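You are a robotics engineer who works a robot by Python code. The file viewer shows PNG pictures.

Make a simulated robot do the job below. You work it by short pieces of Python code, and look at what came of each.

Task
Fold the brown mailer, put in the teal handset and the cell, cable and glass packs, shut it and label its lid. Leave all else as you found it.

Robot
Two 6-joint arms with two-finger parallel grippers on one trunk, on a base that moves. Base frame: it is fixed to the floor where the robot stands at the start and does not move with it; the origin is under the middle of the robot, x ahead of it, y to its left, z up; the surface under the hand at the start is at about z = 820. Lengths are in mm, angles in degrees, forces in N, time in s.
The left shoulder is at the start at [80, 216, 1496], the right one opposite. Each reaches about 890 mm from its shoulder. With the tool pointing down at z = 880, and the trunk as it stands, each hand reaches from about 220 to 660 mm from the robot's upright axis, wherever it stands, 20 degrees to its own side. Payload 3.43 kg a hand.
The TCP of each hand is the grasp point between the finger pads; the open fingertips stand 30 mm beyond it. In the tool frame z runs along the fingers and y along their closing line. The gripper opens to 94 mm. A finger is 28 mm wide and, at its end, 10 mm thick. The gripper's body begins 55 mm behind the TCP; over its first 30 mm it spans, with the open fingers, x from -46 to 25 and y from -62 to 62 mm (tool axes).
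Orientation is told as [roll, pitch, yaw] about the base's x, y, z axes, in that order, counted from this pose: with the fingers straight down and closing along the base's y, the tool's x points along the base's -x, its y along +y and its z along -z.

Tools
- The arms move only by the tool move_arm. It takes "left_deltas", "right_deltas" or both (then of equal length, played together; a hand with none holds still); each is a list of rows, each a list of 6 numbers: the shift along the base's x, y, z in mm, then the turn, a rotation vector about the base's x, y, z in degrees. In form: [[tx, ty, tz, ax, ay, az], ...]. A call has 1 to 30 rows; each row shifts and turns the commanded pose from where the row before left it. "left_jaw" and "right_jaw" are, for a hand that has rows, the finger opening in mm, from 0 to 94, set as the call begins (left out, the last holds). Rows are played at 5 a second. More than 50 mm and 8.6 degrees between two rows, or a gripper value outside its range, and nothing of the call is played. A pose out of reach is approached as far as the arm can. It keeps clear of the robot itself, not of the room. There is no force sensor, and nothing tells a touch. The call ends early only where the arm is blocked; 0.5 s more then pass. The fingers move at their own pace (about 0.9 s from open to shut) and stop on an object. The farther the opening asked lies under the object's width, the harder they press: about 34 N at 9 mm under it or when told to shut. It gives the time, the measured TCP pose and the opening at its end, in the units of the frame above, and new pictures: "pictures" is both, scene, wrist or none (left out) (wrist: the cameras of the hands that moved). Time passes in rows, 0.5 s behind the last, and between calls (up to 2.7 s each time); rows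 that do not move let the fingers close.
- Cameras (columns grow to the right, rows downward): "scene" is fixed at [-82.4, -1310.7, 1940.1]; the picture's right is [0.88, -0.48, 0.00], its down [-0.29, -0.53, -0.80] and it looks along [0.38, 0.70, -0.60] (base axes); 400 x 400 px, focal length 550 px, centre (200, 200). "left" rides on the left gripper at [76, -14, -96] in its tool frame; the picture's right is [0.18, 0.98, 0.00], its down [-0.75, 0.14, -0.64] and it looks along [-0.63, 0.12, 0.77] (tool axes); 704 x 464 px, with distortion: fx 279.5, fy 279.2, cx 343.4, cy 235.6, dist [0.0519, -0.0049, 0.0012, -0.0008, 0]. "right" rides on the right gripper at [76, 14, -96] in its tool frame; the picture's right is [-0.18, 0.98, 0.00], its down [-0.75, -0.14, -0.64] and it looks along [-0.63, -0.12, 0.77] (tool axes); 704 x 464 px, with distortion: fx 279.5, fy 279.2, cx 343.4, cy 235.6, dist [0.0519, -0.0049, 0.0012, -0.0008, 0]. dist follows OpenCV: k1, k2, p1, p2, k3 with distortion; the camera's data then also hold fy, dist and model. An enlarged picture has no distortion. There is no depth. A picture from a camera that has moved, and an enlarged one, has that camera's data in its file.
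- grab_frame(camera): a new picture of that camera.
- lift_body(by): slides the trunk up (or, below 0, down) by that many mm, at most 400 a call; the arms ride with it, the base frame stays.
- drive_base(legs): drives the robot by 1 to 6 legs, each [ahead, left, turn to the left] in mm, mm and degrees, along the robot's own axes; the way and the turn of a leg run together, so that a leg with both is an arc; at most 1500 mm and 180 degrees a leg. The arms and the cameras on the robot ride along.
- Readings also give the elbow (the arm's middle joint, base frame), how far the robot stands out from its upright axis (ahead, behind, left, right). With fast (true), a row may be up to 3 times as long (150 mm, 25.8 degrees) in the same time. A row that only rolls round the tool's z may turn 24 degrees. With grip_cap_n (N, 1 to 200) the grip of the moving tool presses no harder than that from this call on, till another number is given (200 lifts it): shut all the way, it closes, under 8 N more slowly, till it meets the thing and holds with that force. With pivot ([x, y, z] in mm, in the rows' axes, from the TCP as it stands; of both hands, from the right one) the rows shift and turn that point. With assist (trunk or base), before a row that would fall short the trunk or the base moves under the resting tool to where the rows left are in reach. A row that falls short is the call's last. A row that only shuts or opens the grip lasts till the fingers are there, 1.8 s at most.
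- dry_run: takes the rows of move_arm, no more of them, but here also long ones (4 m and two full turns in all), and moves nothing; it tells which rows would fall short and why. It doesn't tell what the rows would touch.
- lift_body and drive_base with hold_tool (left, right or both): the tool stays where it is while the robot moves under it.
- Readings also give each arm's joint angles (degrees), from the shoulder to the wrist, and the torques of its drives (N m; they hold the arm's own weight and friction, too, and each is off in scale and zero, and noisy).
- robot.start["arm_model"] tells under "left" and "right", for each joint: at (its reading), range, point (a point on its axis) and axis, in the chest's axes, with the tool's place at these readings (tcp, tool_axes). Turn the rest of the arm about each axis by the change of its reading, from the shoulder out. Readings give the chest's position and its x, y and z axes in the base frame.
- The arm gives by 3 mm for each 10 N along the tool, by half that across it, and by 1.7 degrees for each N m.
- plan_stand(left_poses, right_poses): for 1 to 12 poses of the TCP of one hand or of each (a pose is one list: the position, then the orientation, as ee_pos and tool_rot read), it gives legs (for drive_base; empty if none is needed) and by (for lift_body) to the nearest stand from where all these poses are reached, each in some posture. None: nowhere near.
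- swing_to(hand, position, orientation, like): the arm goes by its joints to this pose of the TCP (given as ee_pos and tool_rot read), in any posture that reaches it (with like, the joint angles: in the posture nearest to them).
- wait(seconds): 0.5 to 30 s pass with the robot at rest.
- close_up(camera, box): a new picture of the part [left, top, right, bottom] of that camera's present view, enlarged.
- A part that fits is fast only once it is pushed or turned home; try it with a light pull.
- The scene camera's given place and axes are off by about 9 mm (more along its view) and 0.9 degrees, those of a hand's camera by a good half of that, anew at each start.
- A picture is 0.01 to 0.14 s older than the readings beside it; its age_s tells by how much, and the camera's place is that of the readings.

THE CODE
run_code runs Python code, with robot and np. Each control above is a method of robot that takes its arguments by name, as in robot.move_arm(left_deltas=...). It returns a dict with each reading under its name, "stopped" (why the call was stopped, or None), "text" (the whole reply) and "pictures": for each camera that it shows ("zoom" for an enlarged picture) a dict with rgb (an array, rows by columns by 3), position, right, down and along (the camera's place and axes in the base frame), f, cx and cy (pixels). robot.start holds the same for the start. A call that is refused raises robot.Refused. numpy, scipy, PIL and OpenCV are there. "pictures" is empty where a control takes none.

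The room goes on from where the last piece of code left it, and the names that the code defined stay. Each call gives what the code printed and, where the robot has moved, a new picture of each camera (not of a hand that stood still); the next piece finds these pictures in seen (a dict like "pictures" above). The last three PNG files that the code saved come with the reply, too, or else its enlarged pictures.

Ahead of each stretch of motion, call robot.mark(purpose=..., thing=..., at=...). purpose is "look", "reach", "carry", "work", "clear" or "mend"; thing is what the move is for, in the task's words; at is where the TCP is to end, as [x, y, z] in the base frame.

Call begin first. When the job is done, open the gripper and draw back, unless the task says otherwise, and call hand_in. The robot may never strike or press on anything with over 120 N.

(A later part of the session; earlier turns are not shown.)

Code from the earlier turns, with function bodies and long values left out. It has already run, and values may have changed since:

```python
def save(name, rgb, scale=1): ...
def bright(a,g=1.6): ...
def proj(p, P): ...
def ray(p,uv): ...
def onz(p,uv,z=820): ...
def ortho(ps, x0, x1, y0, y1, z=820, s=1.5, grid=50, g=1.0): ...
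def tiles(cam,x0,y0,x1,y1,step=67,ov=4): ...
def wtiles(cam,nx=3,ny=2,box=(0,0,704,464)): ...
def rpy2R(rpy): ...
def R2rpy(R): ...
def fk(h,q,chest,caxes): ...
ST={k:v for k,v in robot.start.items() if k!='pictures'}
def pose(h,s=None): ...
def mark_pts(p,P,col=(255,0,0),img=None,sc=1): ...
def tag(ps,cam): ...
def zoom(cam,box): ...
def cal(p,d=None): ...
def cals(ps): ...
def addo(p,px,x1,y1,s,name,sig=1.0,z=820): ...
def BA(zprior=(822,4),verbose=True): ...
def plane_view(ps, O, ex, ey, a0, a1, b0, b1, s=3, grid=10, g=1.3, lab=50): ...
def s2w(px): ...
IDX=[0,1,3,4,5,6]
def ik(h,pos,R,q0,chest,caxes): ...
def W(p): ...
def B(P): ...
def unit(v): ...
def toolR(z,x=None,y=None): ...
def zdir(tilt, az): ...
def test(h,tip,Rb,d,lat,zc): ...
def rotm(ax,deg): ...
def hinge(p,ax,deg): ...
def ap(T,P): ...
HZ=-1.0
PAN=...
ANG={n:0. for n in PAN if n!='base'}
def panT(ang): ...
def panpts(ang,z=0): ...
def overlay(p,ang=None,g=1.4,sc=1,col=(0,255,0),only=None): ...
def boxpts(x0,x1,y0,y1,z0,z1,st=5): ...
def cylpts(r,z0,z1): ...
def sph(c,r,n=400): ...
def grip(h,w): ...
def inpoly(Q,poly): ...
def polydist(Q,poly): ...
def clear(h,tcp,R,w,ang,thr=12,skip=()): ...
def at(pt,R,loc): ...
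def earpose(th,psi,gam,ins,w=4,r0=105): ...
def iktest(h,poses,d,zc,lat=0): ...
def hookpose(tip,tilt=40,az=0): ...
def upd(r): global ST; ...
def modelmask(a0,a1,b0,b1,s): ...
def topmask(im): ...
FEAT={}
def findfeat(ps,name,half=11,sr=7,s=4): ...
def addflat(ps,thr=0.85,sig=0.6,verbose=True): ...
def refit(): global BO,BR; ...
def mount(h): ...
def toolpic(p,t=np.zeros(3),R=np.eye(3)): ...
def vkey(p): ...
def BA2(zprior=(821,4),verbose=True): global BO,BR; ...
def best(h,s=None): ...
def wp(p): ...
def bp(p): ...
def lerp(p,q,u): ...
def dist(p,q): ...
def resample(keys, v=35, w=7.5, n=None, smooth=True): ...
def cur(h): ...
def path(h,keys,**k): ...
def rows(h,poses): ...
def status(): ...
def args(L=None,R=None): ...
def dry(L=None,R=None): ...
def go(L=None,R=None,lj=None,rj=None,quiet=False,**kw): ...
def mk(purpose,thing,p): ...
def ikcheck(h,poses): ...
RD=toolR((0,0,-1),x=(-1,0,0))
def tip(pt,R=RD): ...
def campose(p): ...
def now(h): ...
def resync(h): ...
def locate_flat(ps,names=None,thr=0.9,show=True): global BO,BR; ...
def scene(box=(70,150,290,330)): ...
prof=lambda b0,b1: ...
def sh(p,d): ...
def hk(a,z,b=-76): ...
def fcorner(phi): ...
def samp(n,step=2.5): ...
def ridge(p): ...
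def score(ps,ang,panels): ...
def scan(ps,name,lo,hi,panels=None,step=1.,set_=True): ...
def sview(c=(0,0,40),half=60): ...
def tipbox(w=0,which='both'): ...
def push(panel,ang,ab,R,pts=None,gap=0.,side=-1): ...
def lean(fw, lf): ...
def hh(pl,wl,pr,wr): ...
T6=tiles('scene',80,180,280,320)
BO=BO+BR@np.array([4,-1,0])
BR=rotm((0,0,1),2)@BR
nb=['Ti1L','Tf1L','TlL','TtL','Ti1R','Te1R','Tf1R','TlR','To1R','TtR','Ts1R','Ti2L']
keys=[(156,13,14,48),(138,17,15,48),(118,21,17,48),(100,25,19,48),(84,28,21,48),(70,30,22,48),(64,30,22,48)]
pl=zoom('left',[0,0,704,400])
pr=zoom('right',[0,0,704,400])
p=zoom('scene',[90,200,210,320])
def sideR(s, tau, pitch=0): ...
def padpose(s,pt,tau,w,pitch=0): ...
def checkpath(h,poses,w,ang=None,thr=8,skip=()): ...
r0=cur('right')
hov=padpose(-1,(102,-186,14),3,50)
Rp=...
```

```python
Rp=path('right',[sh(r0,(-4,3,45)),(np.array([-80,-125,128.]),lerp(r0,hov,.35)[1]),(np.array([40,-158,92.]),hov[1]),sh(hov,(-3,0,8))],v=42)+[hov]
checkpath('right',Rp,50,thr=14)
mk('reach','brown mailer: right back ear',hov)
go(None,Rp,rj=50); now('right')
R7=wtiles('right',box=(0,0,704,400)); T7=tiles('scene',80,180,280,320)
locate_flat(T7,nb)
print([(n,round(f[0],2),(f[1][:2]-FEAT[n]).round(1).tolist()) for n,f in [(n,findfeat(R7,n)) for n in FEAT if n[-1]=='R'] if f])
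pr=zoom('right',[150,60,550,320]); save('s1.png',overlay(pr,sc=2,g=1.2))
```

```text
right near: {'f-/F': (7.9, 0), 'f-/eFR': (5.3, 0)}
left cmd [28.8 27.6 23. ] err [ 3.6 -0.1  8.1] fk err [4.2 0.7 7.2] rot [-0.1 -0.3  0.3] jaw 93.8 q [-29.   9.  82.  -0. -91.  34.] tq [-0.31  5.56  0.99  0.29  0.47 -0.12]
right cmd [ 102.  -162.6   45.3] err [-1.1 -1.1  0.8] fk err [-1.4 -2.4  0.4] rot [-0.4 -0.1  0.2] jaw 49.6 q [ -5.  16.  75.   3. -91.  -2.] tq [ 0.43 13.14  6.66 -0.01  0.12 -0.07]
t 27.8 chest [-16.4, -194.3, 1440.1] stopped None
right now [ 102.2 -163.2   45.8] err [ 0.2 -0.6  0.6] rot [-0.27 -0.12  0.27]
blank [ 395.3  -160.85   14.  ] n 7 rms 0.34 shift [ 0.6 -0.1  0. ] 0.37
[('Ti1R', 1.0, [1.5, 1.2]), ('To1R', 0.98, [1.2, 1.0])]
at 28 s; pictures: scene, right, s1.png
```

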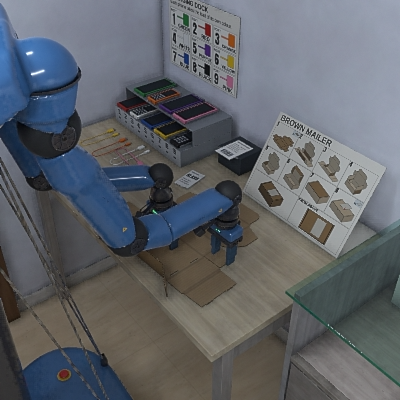

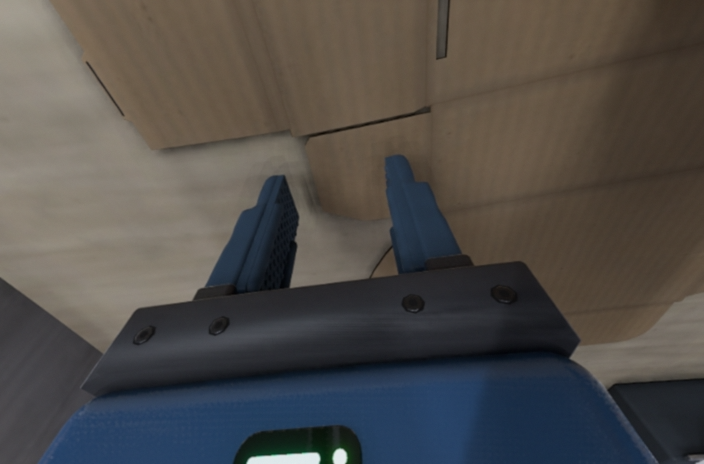

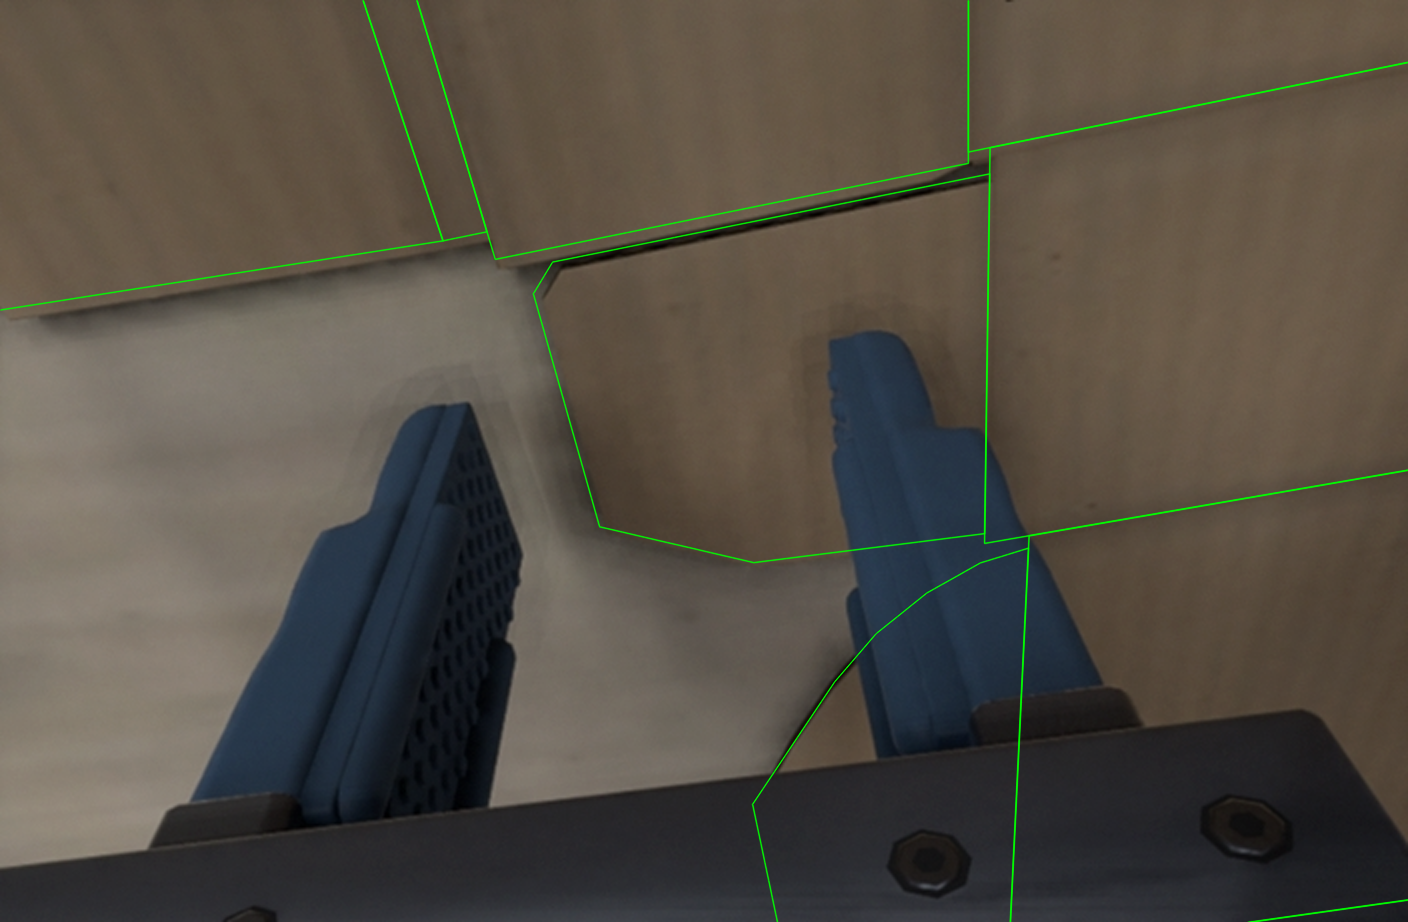

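```python
off=2.3
def earedge(psi,ov=3):
    r=67.2-ov; f=np.radians(psi); return (102,-110.3+off-r*np.cos(f),-2.2+r*np.sin(f))
Rp=[padpose(-1,(102,-183,3),3,50),padpose(-1,(102,-181,-3.5),3,50),padpose(-1,(102,-177,-3.7),3,50),padpose(-1,(102,-172.2,-3.7),3,50),padpose(-1,(102,-172.2,-3.0),3,50)]
Rp+=[padpose(-1,earedge(f),t,50) for f,t in ((3,4),(9,10),(16,18),(24,26))]
mk('work','brown mailer: lift the right back ear',Rp[-1])
go(None,Rp); now('right')
pr=zoom('right',[100,20,560,320]); p=sview((100,-150,20),45)
scan([pr],'eKR',0,50); scan([p],'eKR',0,50,set_=False)
save('s1.png',overlay(pr,sc=2,g=1.2)); save('s2.png',overlay(p,sc=2.2,g=1.5))
```

```text
left cmd [28.4 27.5 23. ] err [3.5 0.2 8.1] fk err [3.9 1.1 7.2] rot [-0.1 -0.2  0.4] jaw 93.6 q [-29.   9.  82.  -0. -91.  34.] tq [ 0.06  5.45  1.1   0.3   0.58 -0.21]
right cmd [ 102.  -157.3   61.8] err [ 1.6  1.5 -0.7] fk err [1.7 1.  0.2] rot [-0.3  0.1  0.3] jaw 49.6 q [  4.  19.  71.  25. -94. -10.] tq [ 0.19 14.65  5.9   0.45 -0.17 -0.11]
t 30.0 chest [-16.4, -194.3, 1440.1] stopped None
right now [ 102.4 -155.    62.5] err [0.4 2.3 0.7] rot [-0.43 -0.02  0.28]
eKR [(6.0, 3.95), (2.0, 3.92), (50.0, 2.35)]
eKR [(2.0, 5.82), (37.0, 3.14), (17.0, 2.62)]
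at 30 s; pictures: scene, right, s1.png, s2.png
```

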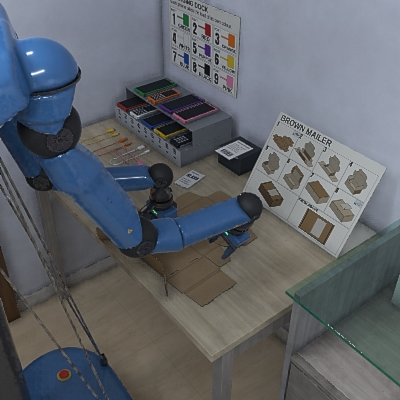

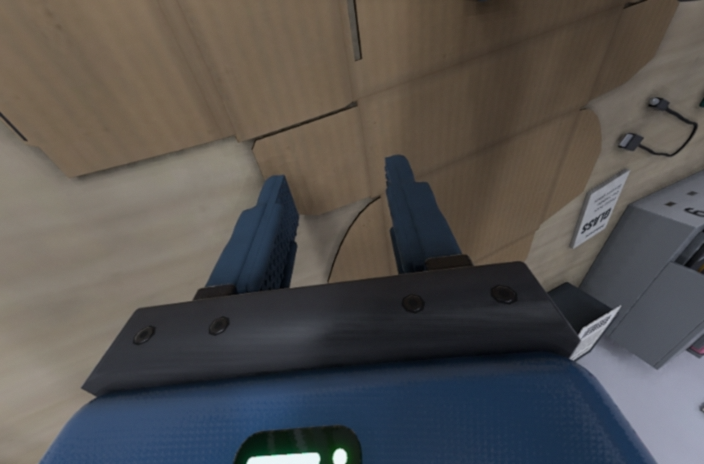

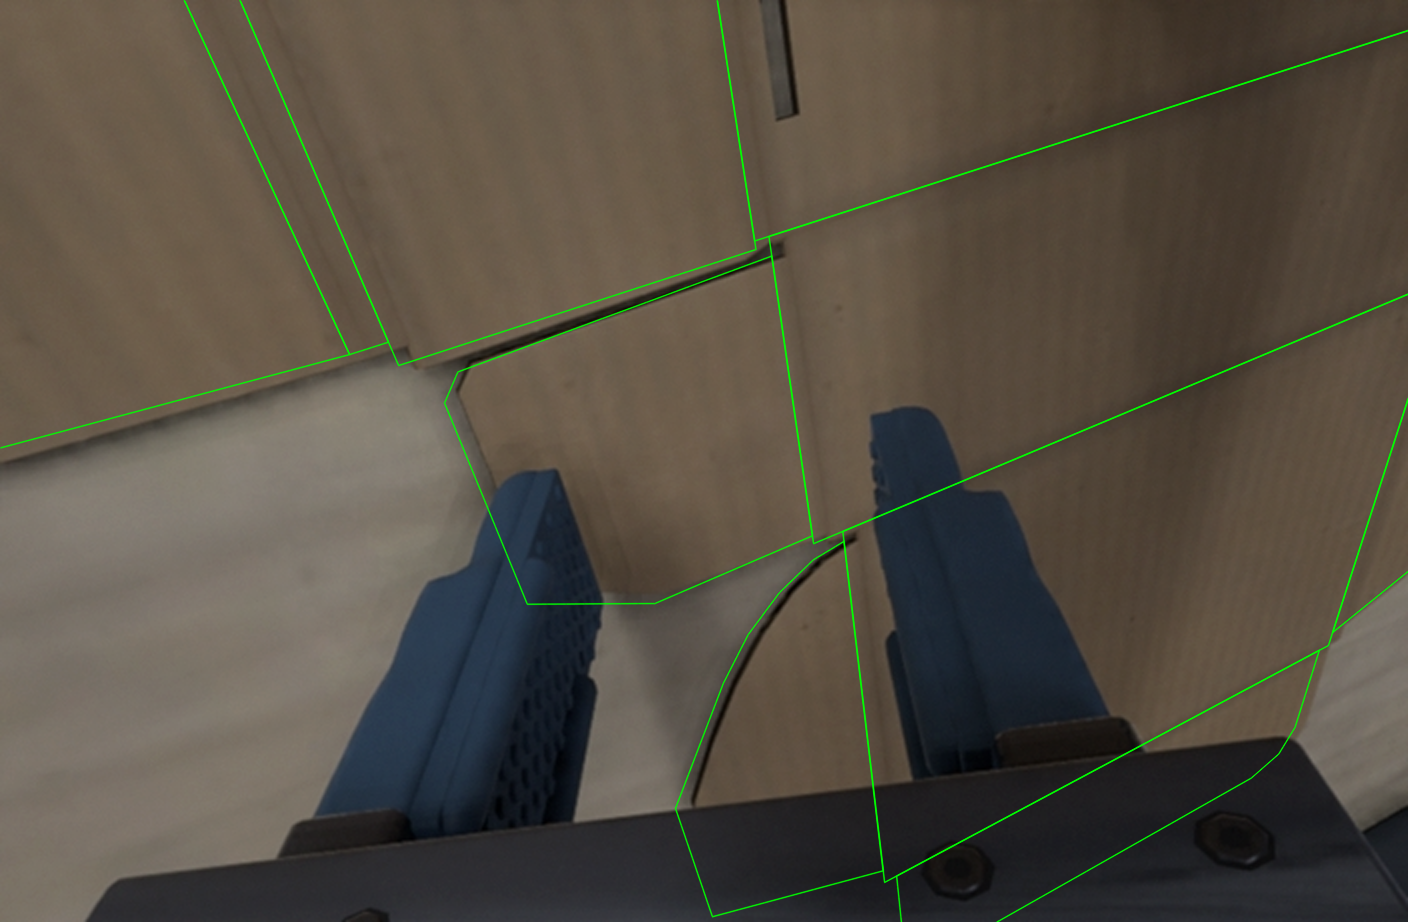

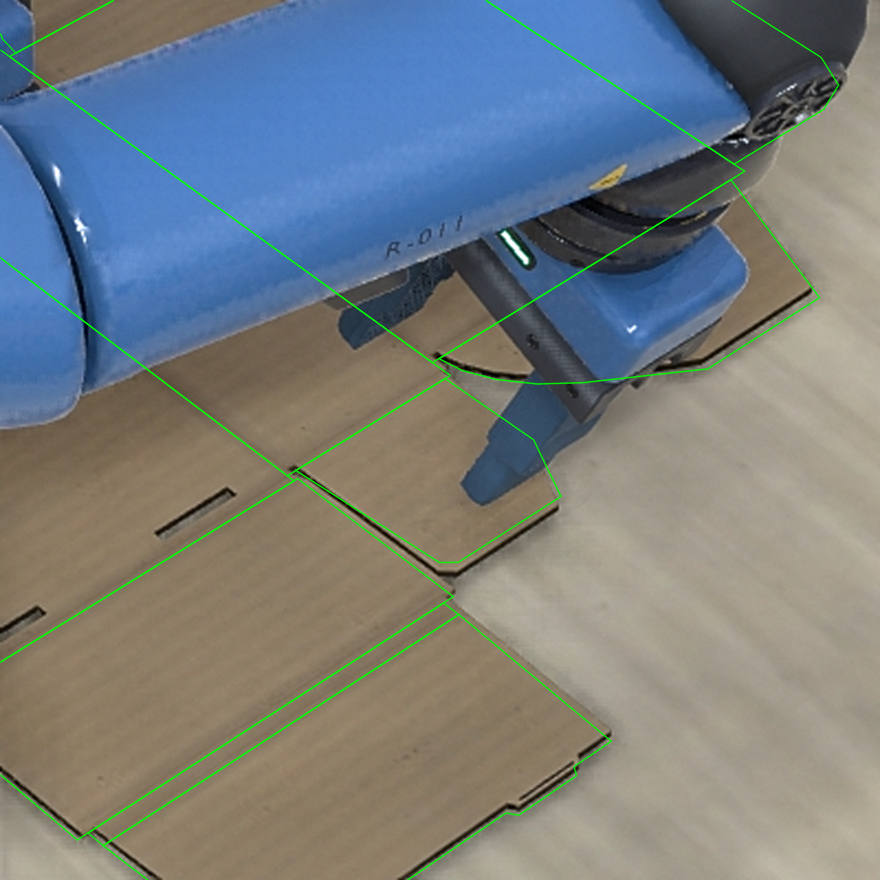

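```python
ANG['eKR']=0.
T7=tiles('scene',80,180,280,320); locate_flat(T7,nb)
def fingerpts(w,which='both'):
    g=grip('right',w); P=np.vstack([g[k] for k in (('f-','f+') if which=='both' else (which,))]); return P
def touch(panel,ang,ab,R,w=0,which='both',side=-1,gap=0.):
    # TCP such that the finger(s) just touch the panel's face, tip centre over the panel point ab
    T=panT({**ANG,**ang})[panel]; n=side*T[:3,2]; c=ap(T,(ab[0],ab[1],HZ))
    m=np.array([0,{'both':0,'f-':-w/2-5,'f+':w/2+5}[which],30.])
    P=ap(np.linalg.inv(T),(fingerpts(w,which)-m)@R.T+c)
    ins=inpoly(P,np.array(PAN[panel][3],float))
    h=(-side*(P[ins,2]-HZ)).max()+1
    return c+n*(h+gap)-R@m,R
keys=[(-37,8,5,0),(-20,0,5,0),(0,0,5,0),(22,0,5,3),(45,0,5,8),(68,0,5,13),(90,0,5,17),(112,0,4,20),(132,0,2,21),(148,0,0,21),(157,0,0,21)]
E=[touch('eFR',{'eFR':f},(-71.5-27,-110.3-47),lean(fw,lf),gap=g) for f,g,fw,lf in keys]
r0=cur('right')
Rp=path('right',[(np.array([70,-160,95.]),lerp(r0,E[0],.25)[1]),(np.array([-60,-150,125.]),E[0][1]),sh(E[0],(0,0,55)),E[0]],v=42)
checkpath('right',Rp,10,thr=10)
checkpath('right',E,0,ang=[{'eFR':k[0]} for k in keys],thr=10)
print([e[0].round() for e in E]); ikcheck('right',Rp+E); print(min(hh(cur('left'),94,p,0) for p in Rp+E)); dry(None,Rp+E[1:])
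```

```text
blank [ 395.   -159.43   14.48] n 8 rms 0.29 shift [0.1 1.4 0. ] 0.48
right near: {'f-/eFR': (4.7, 6)}
right near: {'f-/eFR': (0.0, 1), 'f+/eFR': (0.0, 2)}
[array([-130., -129.,   49.]), array([-113., -147.,   51.]), array([ -94., -157.,   54.]), array([ -79., -163.,   55.]), array([ -59., -162.,   58.]), array([ -40., -149.,   60.]), array([ -31., -130.,   60.]), array([ -28., -117.,   60.]), array([ -30., -102.,   59.]), array([-35., -90.,  59.]), array([-41., -84.,  58.])]
right 19 rows; least margin (np.float64(10.0), 3, array([  -6.,   -7.,  116.,    4., -105.,   -1.])) max joint step 15.0 end [ -7.  -6. 102.  21. -96.   2.]
35.2
every row is in reach
at 30 s; pictures: scene, 320_zoom.png, 321_zoom.png, 322_zoom.png
```

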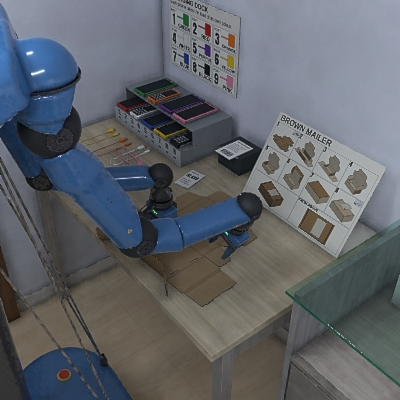

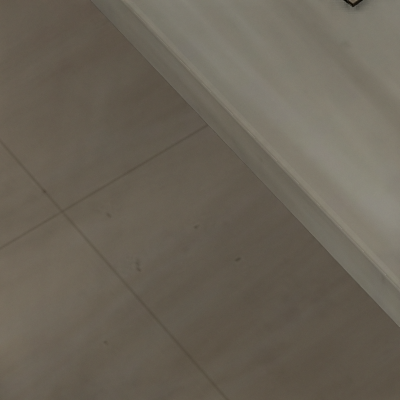

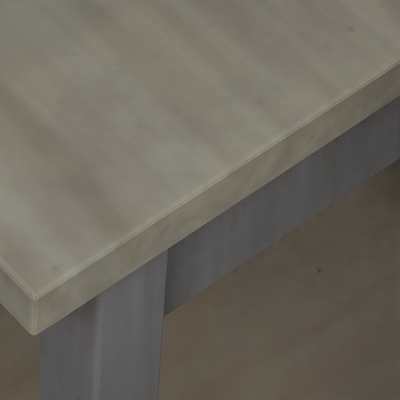

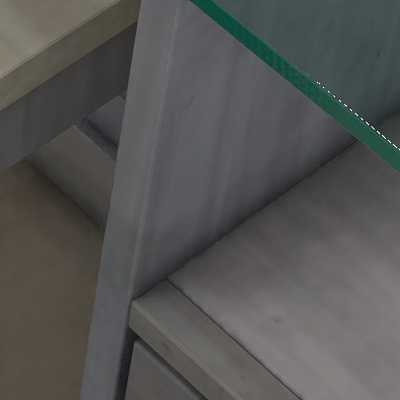

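```python
mk('work','brown mailer: fold the right front ear in',E[-1])
go(None,Rp+E[1:]+[E[-1]],rj=0); now('right')
pr=zoom('right',[100,20,560,320]); pl=zoom('left',[0,0,400,260]); p=sview((-40,-110,20),45)
scan([pr],'F',65,100); scan([pr],'eFR',100,175)
save('s1.png',overlay(pr,sc=2,g=1.4,only=['F','eFR','oR','base'])); save('s2.png',overlay(p,sc=2.2,g=1.5))
```

```text
left cmd [28.5 25.8 23. ] err [3.6 0.1 8.1] fk err [4.  0.8 7.2] rot [-0.1 -0.2  0.4] jaw 93.6 q [-29.   9.  82.  -0. -91.  34.] tq [-0.45  5.68  1.13  0.29  0.55 -0.14]
right cmd [-41.  -84.4  58. ] err [ 0.8 -1.  -0.2] fk err [ 0.9 -0.4 -0.5] rot [-0.3 -0.1  0.1] jaw 0.0 q [ -8.  -6. 102.  21. -96.   2.] tq [ 0.06  6.9   6.    0.57 -0.07 -0.08]
t 34.1 chest [-16.4, -194.3, 1440.1] stopped None
right now [-41.  -84.1  59. ] err [-0.   0.4  1. ] rot [-0.16 -0.19  0.25]
F [(82.0, 5.02), (73.0, 3.73), (97.0, 1.92)]
eFR [(158.0, 4.43), (175.0, 2.8), (146.0, 2.52)]
at 34 s; pictures: scene, right, s1.png, s2.png
```

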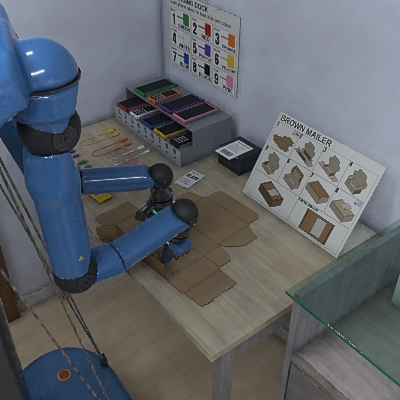

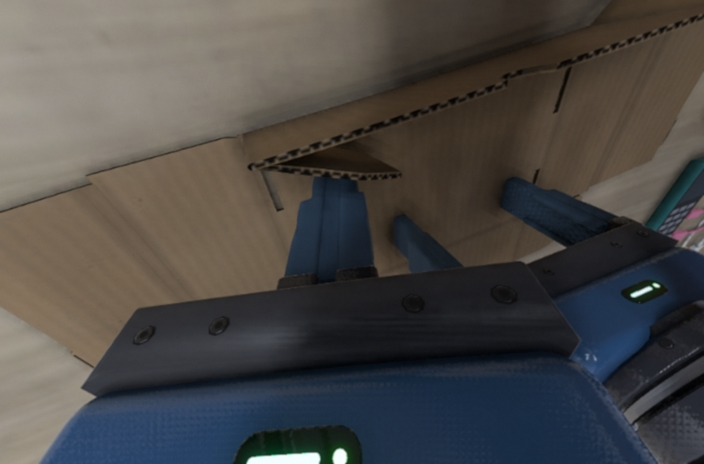

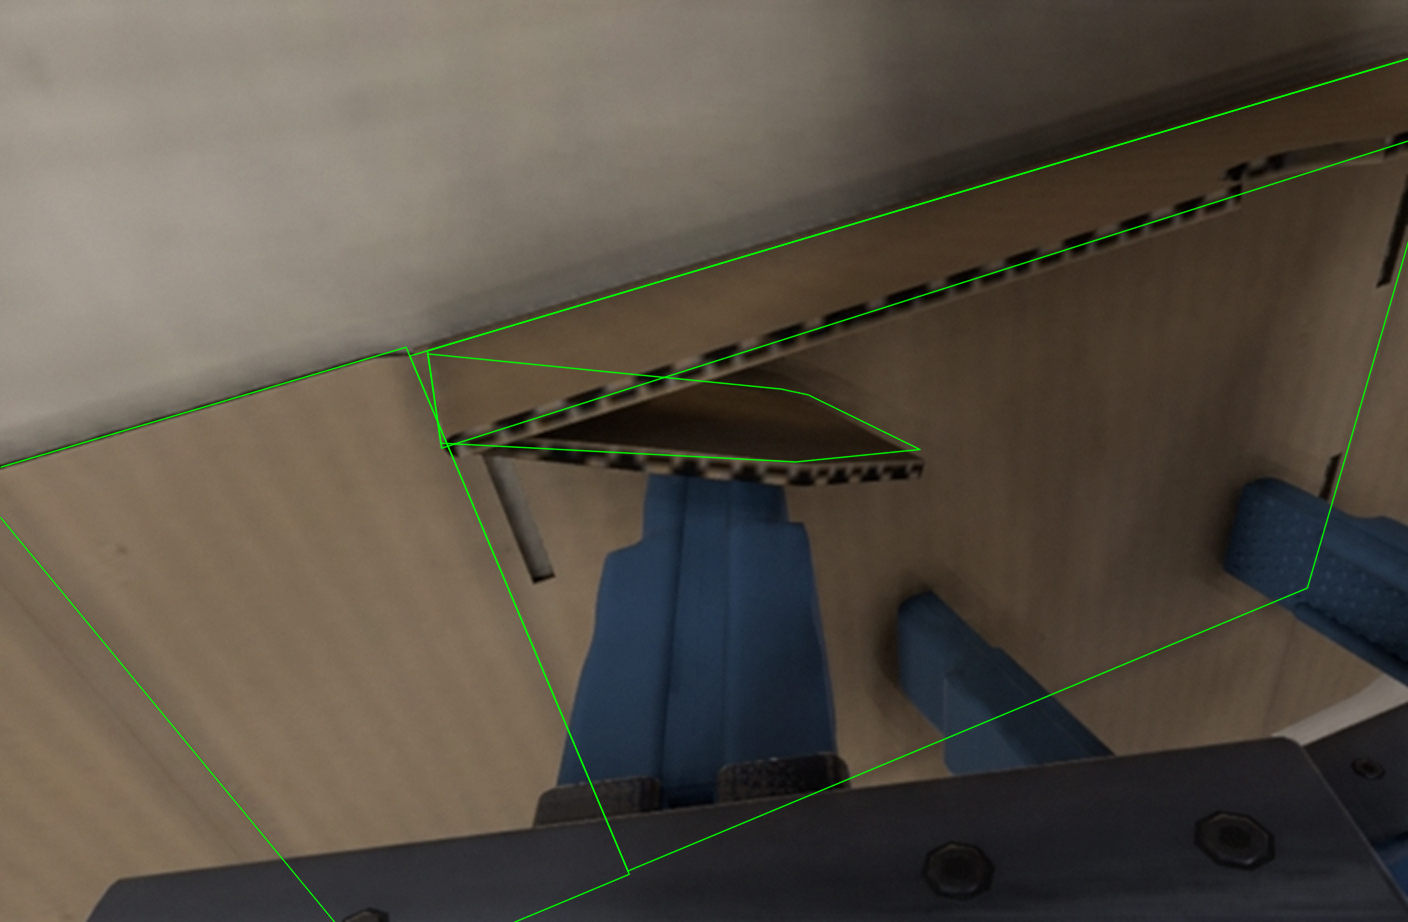

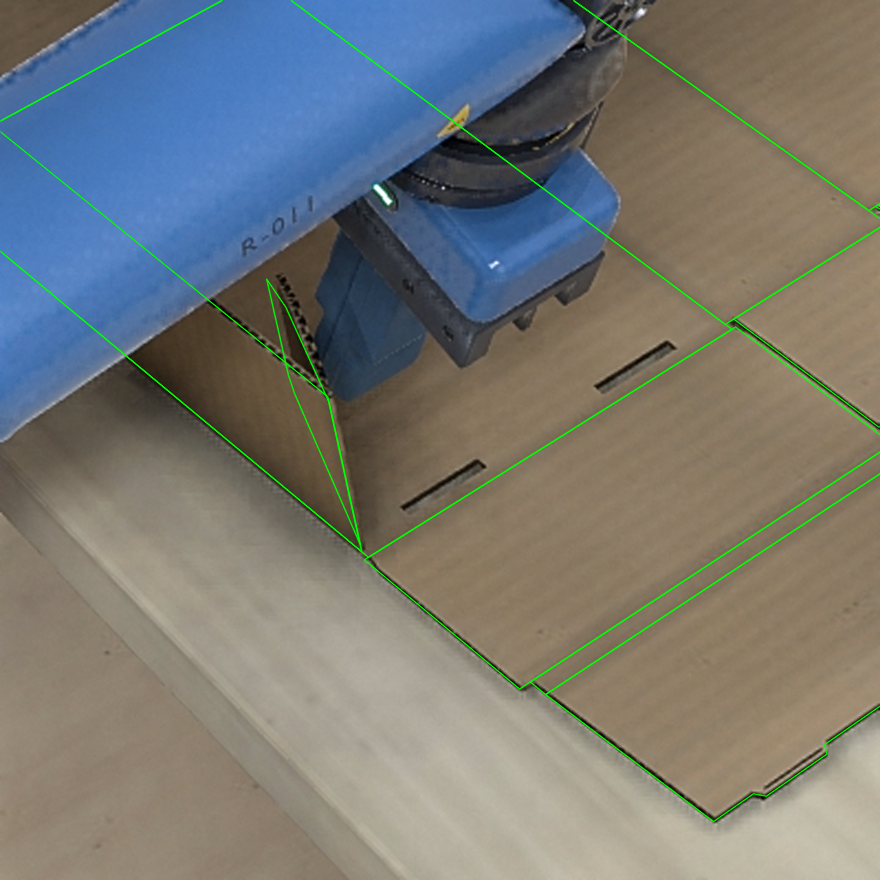

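```python
keys=[(135,0,2,21),(108,0,4,22),(82,1,4,24),(58,4,4,27)]
Rp=[touch('eFR',{'eFR':f},(-71.5-27,-110.3-50),lean(fw,lf),gap=g) for f,g,fw,lf in keys]
Rp.append((np.array([-18,-178,58.]),lean(3,33)))
mk('clear','brown mailer: right front ear',Rp[-1])
go(None,Rp); now('right')
pr=zoom('right',[200,0,660,300]); pl=zoom('left',[0,0,300,200]); p=sview((-40,-110,20),45)
scan([pr],'F',65,100); scan([pr],'eFR',20,110); scan([p],'eFR',20,110,set_=False)
save('s1.png',overlay(pr,sc=2,g=1.4,only=['F','eFR','oR','base'])); save('s2.png',overlay(p,sc=2.2,g=1.5))
```

```text
left cmd [28.5 25.8 23. ] err [3.5 0.2 8.1] fk err [3.2 0.  8.5] rot [-0.1 -0.3  0.4] jaw 93.6 q [-29.   9.  82.  -0. -91.  34.] tq [-0.57  5.92  0.44  0.35  0.3  -0.16]
right cmd [ -18. -178.   58.] err [-0.2 -1.   1.3] fk err [ 0.3 -1.5  2.5] rot [-0.2  0.1  0.1] jaw 0.0 q [  14.    0.   92.   32. -101.  -19.] tq [-0.51  8.01  6.07  0.48 -0.22  0.02]
t 35.7 chest [-18.1, -194.7, 1441.1] stopped None
right now [ -16.6 -178.7   60.4] err [ 1.4 -0.7  2.4] rot [-0.11  0.    0.18]
F [(84.0, 1.03), (94.0, 0.88), (74.0, 0.59)]
eFR [(81.0, 3.78), (71.0, 1.91), (93.0, 1.71)]
eFR [(80.0, 2.84), (67.0, 2.08), (39.0, 1.97)]
at 36 s; pictures: scene, right, s1.png, s2.png
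```

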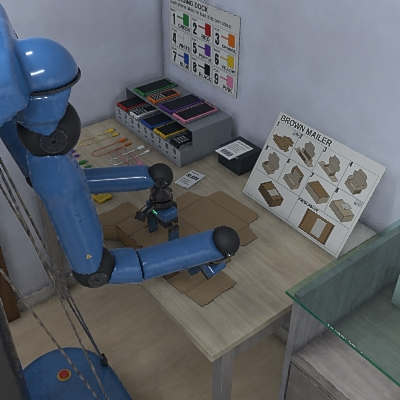

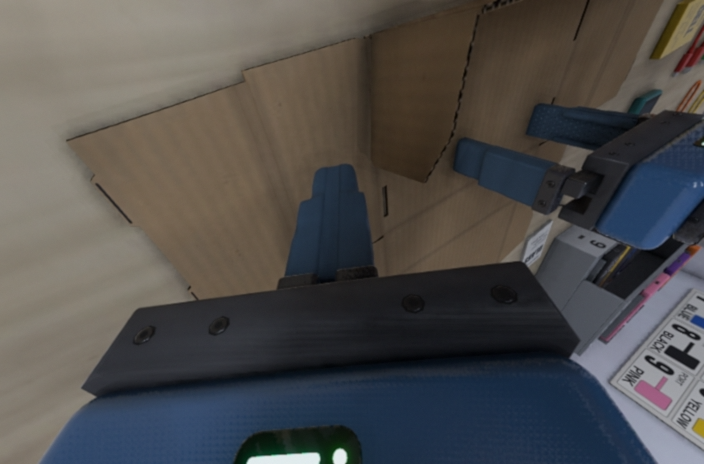

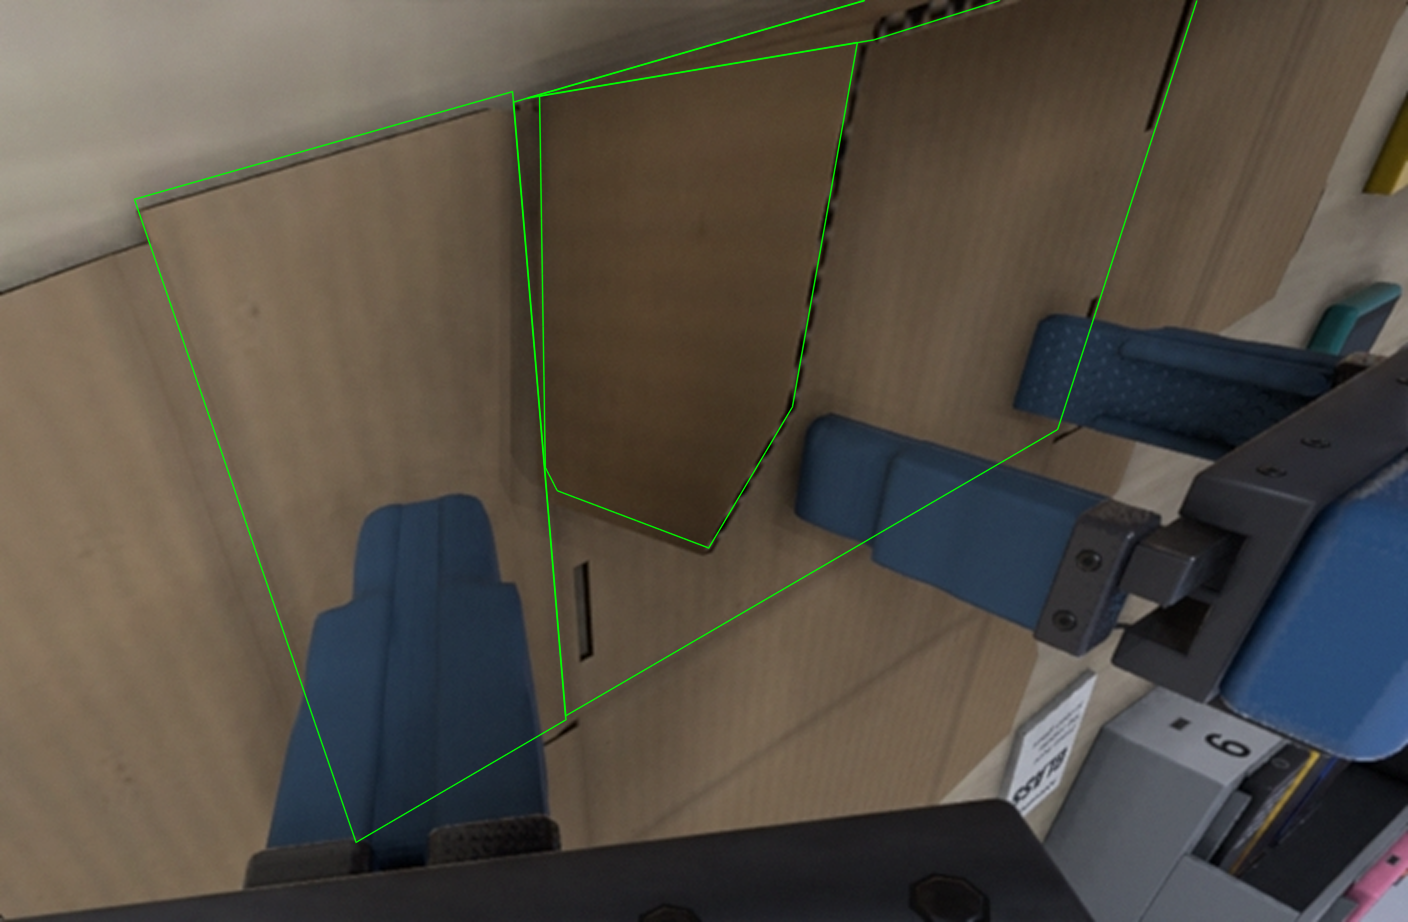

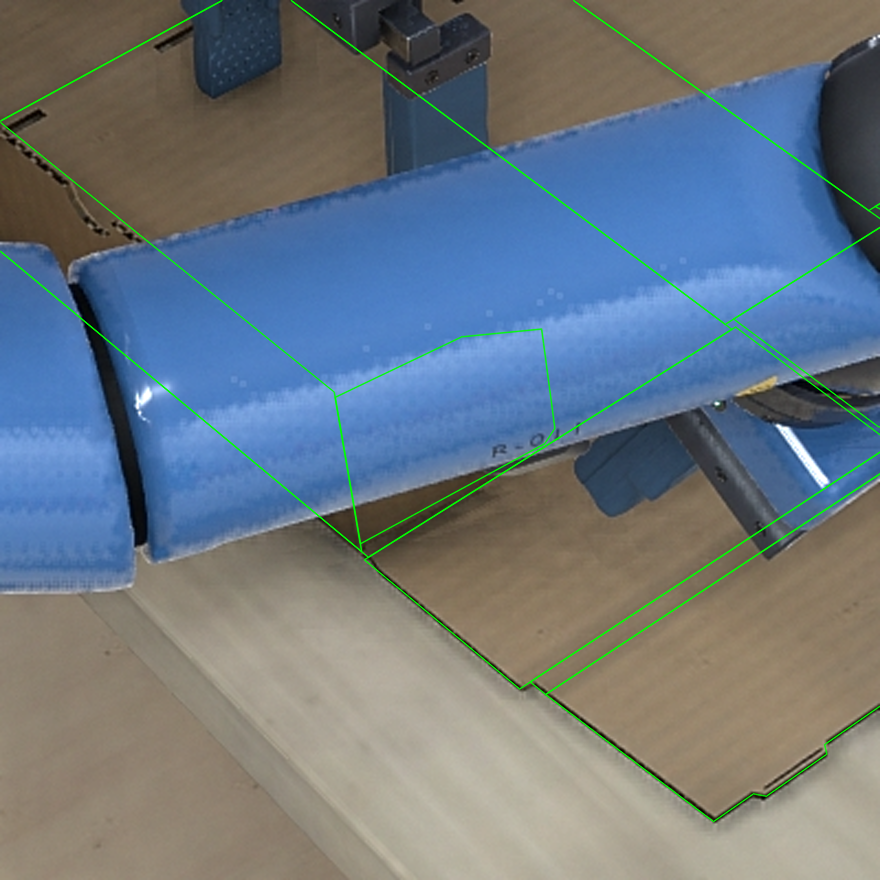

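```python
ANG.update(F=83.,eFR=81.)
def nopic(): save('n.png',np.zeros((8,8,3)))
def cabdist(h,p,w=50):
    P=np.vstack(list(grip(h,w).values()))@p[1].T+p[0]; P=P@BR.T+BO
    c=np.array([526,-599.]); u=unit([434,74.]); v=np.array([-u[1],u[0]])
    d=np.stack([-(P[:,:2]-c)@u,(P[:,:2]-c)@v,P[:,2]-987],1)
    return round(float(np.linalg.norm(np.maximum(d,0),axis=1).min()),1)
def frontgrip(phi,b,r,out=0):
    T=panT({'F':phi})['F']; R=toolR(T[:3,0],x=(0,1,0))
    return at(ap(T,(-71.5-r,b,HZ)),R,(0,0,30)),R
LG=frontgrip(83,50,16)
l0=cur('left')
Lp=path('left',[(np.array([26,27,62.]),lerp(l0,LG,.17)[1]),(np.array([-30,40,112.]),lerp(l0,LG,.55)[1]),(frontgrip(83,50,80)[0],lerp(l0,LG,.88)[1]),frontgrip(83,50,45),LG],v=40,w=8.3)+[LG]
hov=padpose(-1,(100,-192,22),55,36,pitch=0)
Rp=path('right',[lerp(cur('right'),hov,.5),hov],n=8)
checkpath('left',Lp,[94,80,60,45]+[36]*20,thr=10); checkpath('right',Rp,36,thr=12)
print(len(Lp),[cabdist('right',p) for p in Rp]); ikcheck('left',Lp); ikcheck('right',Rp); dry(Lp,Rp); nopic()
```

```text
left near: {}
right near: {}
13 [122.5, 107.6, 94.6, 83.3, 72.4, 62.1, 52.2, 43.5]
left 13 rows; least margin (np.float64(9.8), 6, array([ -36.,   -2.,  110.,   -4., -105.,  -14.])) max joint step 7.6 end [-40.  -9. 105.  -5. -91. -42.]
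right 8 rows; least margin (np.float64(13.8), 1, array([  16.,    7.,   81.,   37., -101.,  -21.])) max joint step 15.7 end [ 18.  35.  28.  48. -94. -36.]
every row is in reach
at 36 s; pictures: scene, n.png
```

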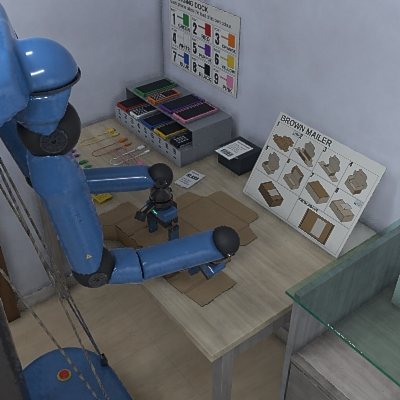

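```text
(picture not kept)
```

```python
def earpose(th,psi,gam,l,r0=31):
    # slot grip: point (r0 above the back crease, l from the ear's hinge) lies 14 mm behind the fingertips
    T=panT({'K':th,'eKR':psi})['eKR']; g=np.radians(gam)
    R=T[:3,:3]@toolR((-np.sin(g),np.cos(g),0),y=(0,0,1))
    return at(ap(T,(71.5+r0,-110.3-l,HZ)),R,(0,0,16)),R
seq=[(0,35,-12,47,31),(15,35,-10,47,31),(30,33,-4,47,32),(45,28,7,47,33),(60,21,20,47,34),(75,13,32,47,35),(90,6,40,47,36),(105,0,44,47,37),(122,-3,46,47,38)]
back=[(105,3,48,47,38),(88,15,52,47,37),(72,35,56,47,36),(62,55,60,46,35),(58,75,64,45,34),(58,95,68,44,32),(58,112,72,44,30)]
fin=[(72,112,72,44,30),(86,112,72,44,30)]
for s in seq+back+fin:
    p=earpose(*s); q,e,m=ik('right',*wp(p),ST['right_joint angles'],np.array(ST['chest position']),ST['chest axes'])
    print(s,p[0].round(),q[IDX].round(),round(e,1),'cab',cabdist('right',p,4),clear('right',*p,4,{**ANG,'K':s[0],'eKR':s[1]},skip=('eKR',),thr=10),hh(LG,2,p,4))
print([clear('left',*LG,2,{**ANG,'K':k},skip=('F',),thr=10) for k in (110,116,122)]); nopic()
```

```text
(0, 35, -12, 47, 31) [  99. -162.   35.] [ 14.  21.  49.  55. -85. -29.] 0.0 cab 87.5 {'f-/table': 8.6} 208.3
(15, 35, -10, 47, 31) [  89. -162.   41.] [ 16.  15.  56.  61. -83. -41.] 0.0 cab 83.7 {} 197.6
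(30, 33, -4, 47, 32) [  81. -163.   44.] [ 18.  15.  55.  64. -85. -56.] 0.0 cab 75.9 {} 197.0
(45, 28, 7, 47, 33) [  75. -166.   45.] [ 18.  19.  49.  63. -90. -72.] 0.0 cab 65.2 {} 197.5
(60, 21, 20, 47, 34) [  72. -168.   44.] [ 18.  22.  45.  58. -94. -87.] 0.0 cab 64.6 {} 195.6
(75, 13, 32, 47, 35) [  70. -169.   45.] [ 16.  22.  50.  51. -95. -99.] 0.0 cab 75.0 {} 192.4
(90, 6, 40, 47, 36) [  65. -169.   45.] [  15.   17.   61.   47.  -94. -110.] 0.0 cab 87.9 {} 190.9
(105, 0, 44, 47, 37) [  59. -169.   45.] [  15.   11.   70.   47.  -90. -123.] 0.0 cab 95.7 {} 190.3
(122, -3, 46, 47, 38) [  48. -168.   43.] [  17.    4.   77.   52.  -83. -139.] 0.0 cab 105.8 {'f+/oR': 9.4} 187.5
(105, 3, 48, 47, 38) [  56. -168.   46.] [  14.    8.   75.   45.  -88. -119.] 0.0 cab 108.1 {} 184.7
(88, 15, 52, 47, 37) [  59. -165.   49.] [ 11.  10.  77.  37. -91. -94.] 0.0 cab 130.3 {'body/fR': 9.2} 178.7
(72, 35, 56, 47, 36) [  56. -156.   56.] [  5.  10.  81.  27. -94. -62.] 0.0 cab 174.6 {} 160.0
(62, 55, 60, 46, 35) [  55. -141.   63.] [ -2.  11.  83.  17. -99. -35.] 0.0 cab 230.1 {} 144.1
(58, 75, 64, 45, 34) [  55. -124.   67.] [  -9.   13.   83.    7. -102.  -11.] 0.0 cab 268.5 {} 118.2
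(58, 95, 68, 44, 32) [  54. -106.   65.] [ -15.   16.   79.   -1. -105.   12.] 0.0 cab 304.9 {} 73.6
(58, 112, 72, 44, 30) [ 57. -92.  61.] [ -18.   20.   70.   -4. -107.   30.] 0.0 cab 319.6 {'body/lid': 8.5} 56.1
(72, 112, 72, 44, 30) [ 42. -92.  56.] [-20.   9.  86.  -6. -98.  32.] 0.0 cab 317.2 {'body/lid': 8.5} 22.9
(86, 112, 72, 44, 30) [ 29. -92.  47.] [-22.  -0.  95. -10. -84.  36.] 0.0 cab 315.7 {'body/lid': 8.5} 14.7
[{}, {'wrist/tuck': 7.3}, {'body/lid': 8.1, 'body/tuck': -0.2, 'wrist/tuck': -0.2}]
at 36 s; pictures: n.png
```

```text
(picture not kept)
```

```python
LB=64
LG=frontgrip(83,LB,16)
Lp=path('left',[(np.array([26,30,62.]),lerp(l0,LG,.17)[1]),(np.array([-30,50,112.]),lerp(l0,LG,.55)[1]),(frontgrip(83,LB,80)[0],lerp(l0,LG,.88)[1]),frontgrip(83,LB,45),LG],v=40,w=8.3)+[LG]
hov=padpose(-1,(102,-190,14),55,36,pitch=0)
hov=(hov[0],rotm((0,0,1),-10)@hov[1]); hov=(at((102,-190,14),hov[1],(0,-18,30)),hov[1])
Rp=path('right',[sh(lerp(cur('right'),hov,.5),(0,0,8)),hov],n=10)
checkpath('left',Lp,[94,80,60,45]+[36]*20,thr=10); checkpath('right',Rp,36,thr=12)
mk('reach','brown mailer: front wall',LG)
go(Lp,Rp,lj=36,rj=36); now('left'); now('right')
pl=zoom('left',[0,0,704,400]); pr=zoom('right',[100,0,660,330])
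save('s1.png',overlay(pl,sc=2,g=1.3)); save('s2.png',overlay(pr,sc=2,g=1.3))
```

```text
left near: {}
right near: {'f-/sR': (11.1, 7), 'f-/iR': (10.6, 7), 'f-/table': (7.8, 9)}
left cmd [-77.1  64.   44.7] err [ 2.4  1.2 -4. ] fk err [ 2.5  1.4 -2.6] rot [-0.2 -0.1  0.3] jaw 35.8 q [-38. -11. 106.  -5. -90. -44.] tq [ 0.32  6.81  5.98 -0.02  0.28 -0.12]
right cmd [  99.5 -204.    46. ] err [-0.3  1.3 -0.4] fk err [-0.1  1.2 -0.9] rot [-0.4  0.2  0.1] jaw 36.2 q [ 19.  26.  44.  51. -91. -26.] tq [-0.13 16.25  4.9   0.79 -0.36 -0.08]
t 39.3 chest [-14.9, -194.0, 1440.3] stopped None
left now [-75.4  66.1  42. ] err [ 1.7  2.1 -2.7] rot [-0.11  0.11  0.22]
right now [  99.4 -201.8   45.2] err [-0.1  2.2 -0.8] rot [-0.26  0.05  0.35]
at 39 s; pictures: scene, right, left, s1.png, s2.png
```

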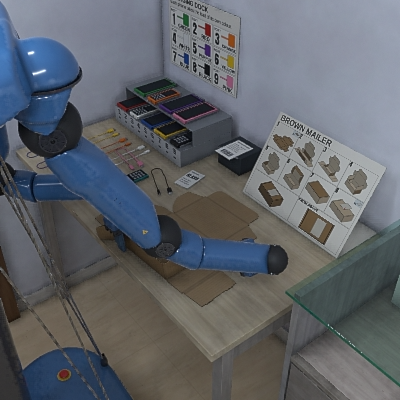

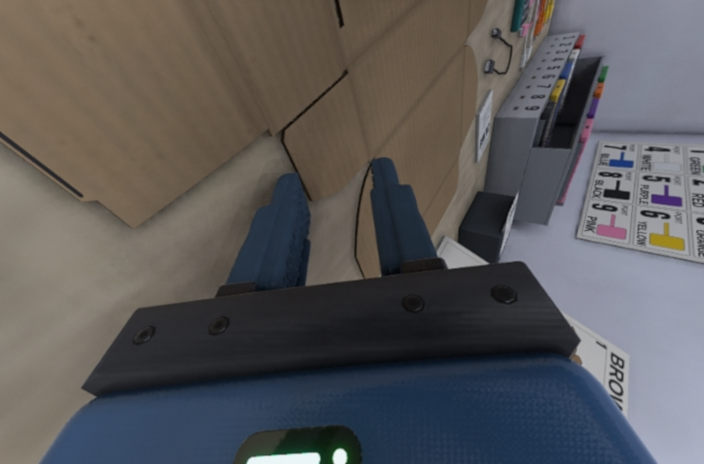

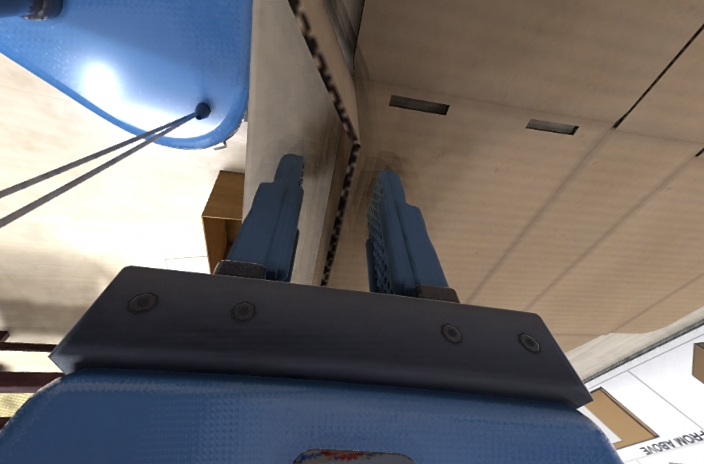

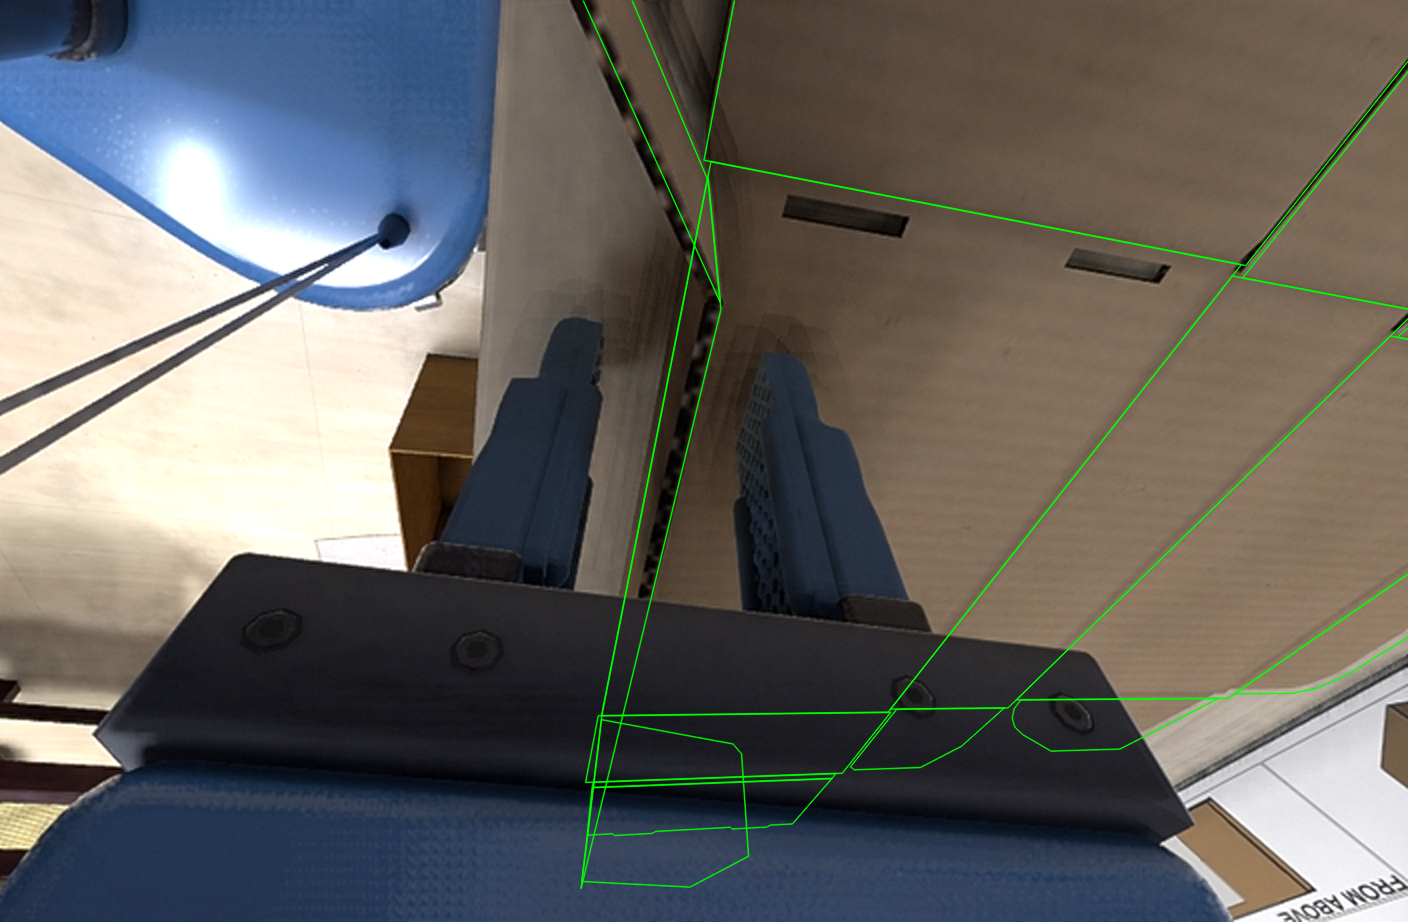

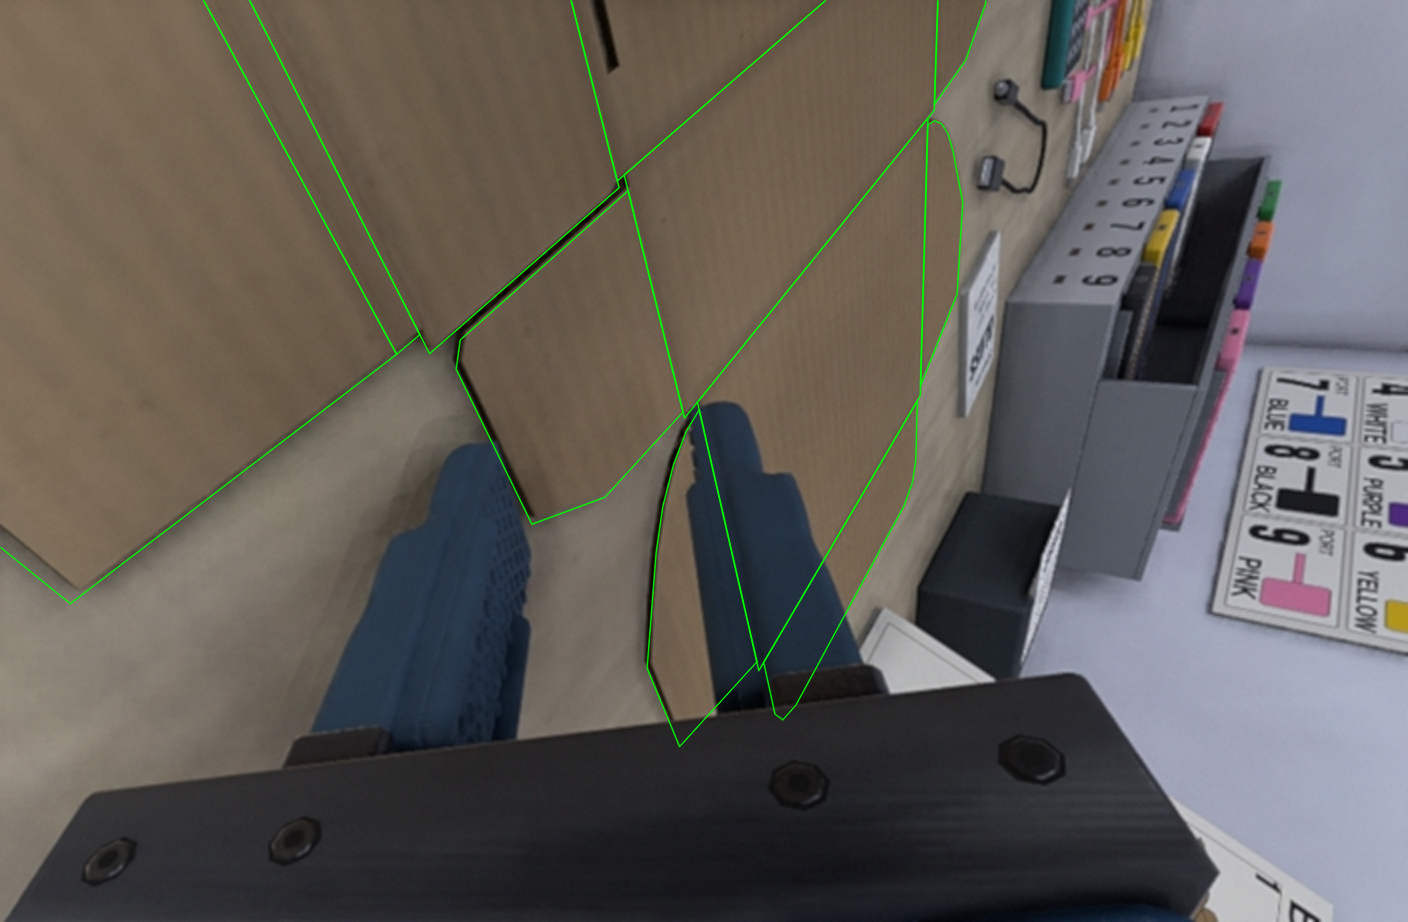

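```python
a=zoom('left',[0,280,160,464]); b=zoom('left',[140,150,280,300])
save('s1.png',np.vstack([bright(a['rgb'],1.3),bright(b['rgb'],1.2)]),1.3)
def tiltT(H,roll):
    Tp=hinge((341,0,-2),(0,1,0),np.degrees(np.arcsin(H/413)))
    return hinge((0,170,-2),(1,0,0),-roll)@Tp
def tp(T,p): return (T[:3,:3]@p[0]+T[:3,3],T[:3,:3]@p[1])
for H,ro in ((20,1.5),(40,3),(30,4)):
    T=tiltT(H,ro); print(H,ro,'ear',ap(T,(102,-177,0)).round(),'side',ap(T,(66,-254,0)).round(),{k:v for k,v in clear('right',*tp(np.linalg.inv(T),cur('right')),36,ANG,thr=15).items() if 'table' not in k})
```

```text
20 1.5 ear [ 102. -177.   21.] side [  66. -253.   24.] {}
40 3 ear [ 103. -175.   41.] side [  67. -252.   49.] {'f+/eKR': 1.5}
30 4 ear [ 103. -175.   42.] side [  67. -251.   49.] {'f+/eKR': 1.7}
at 39 s; pictures: s1.png
```

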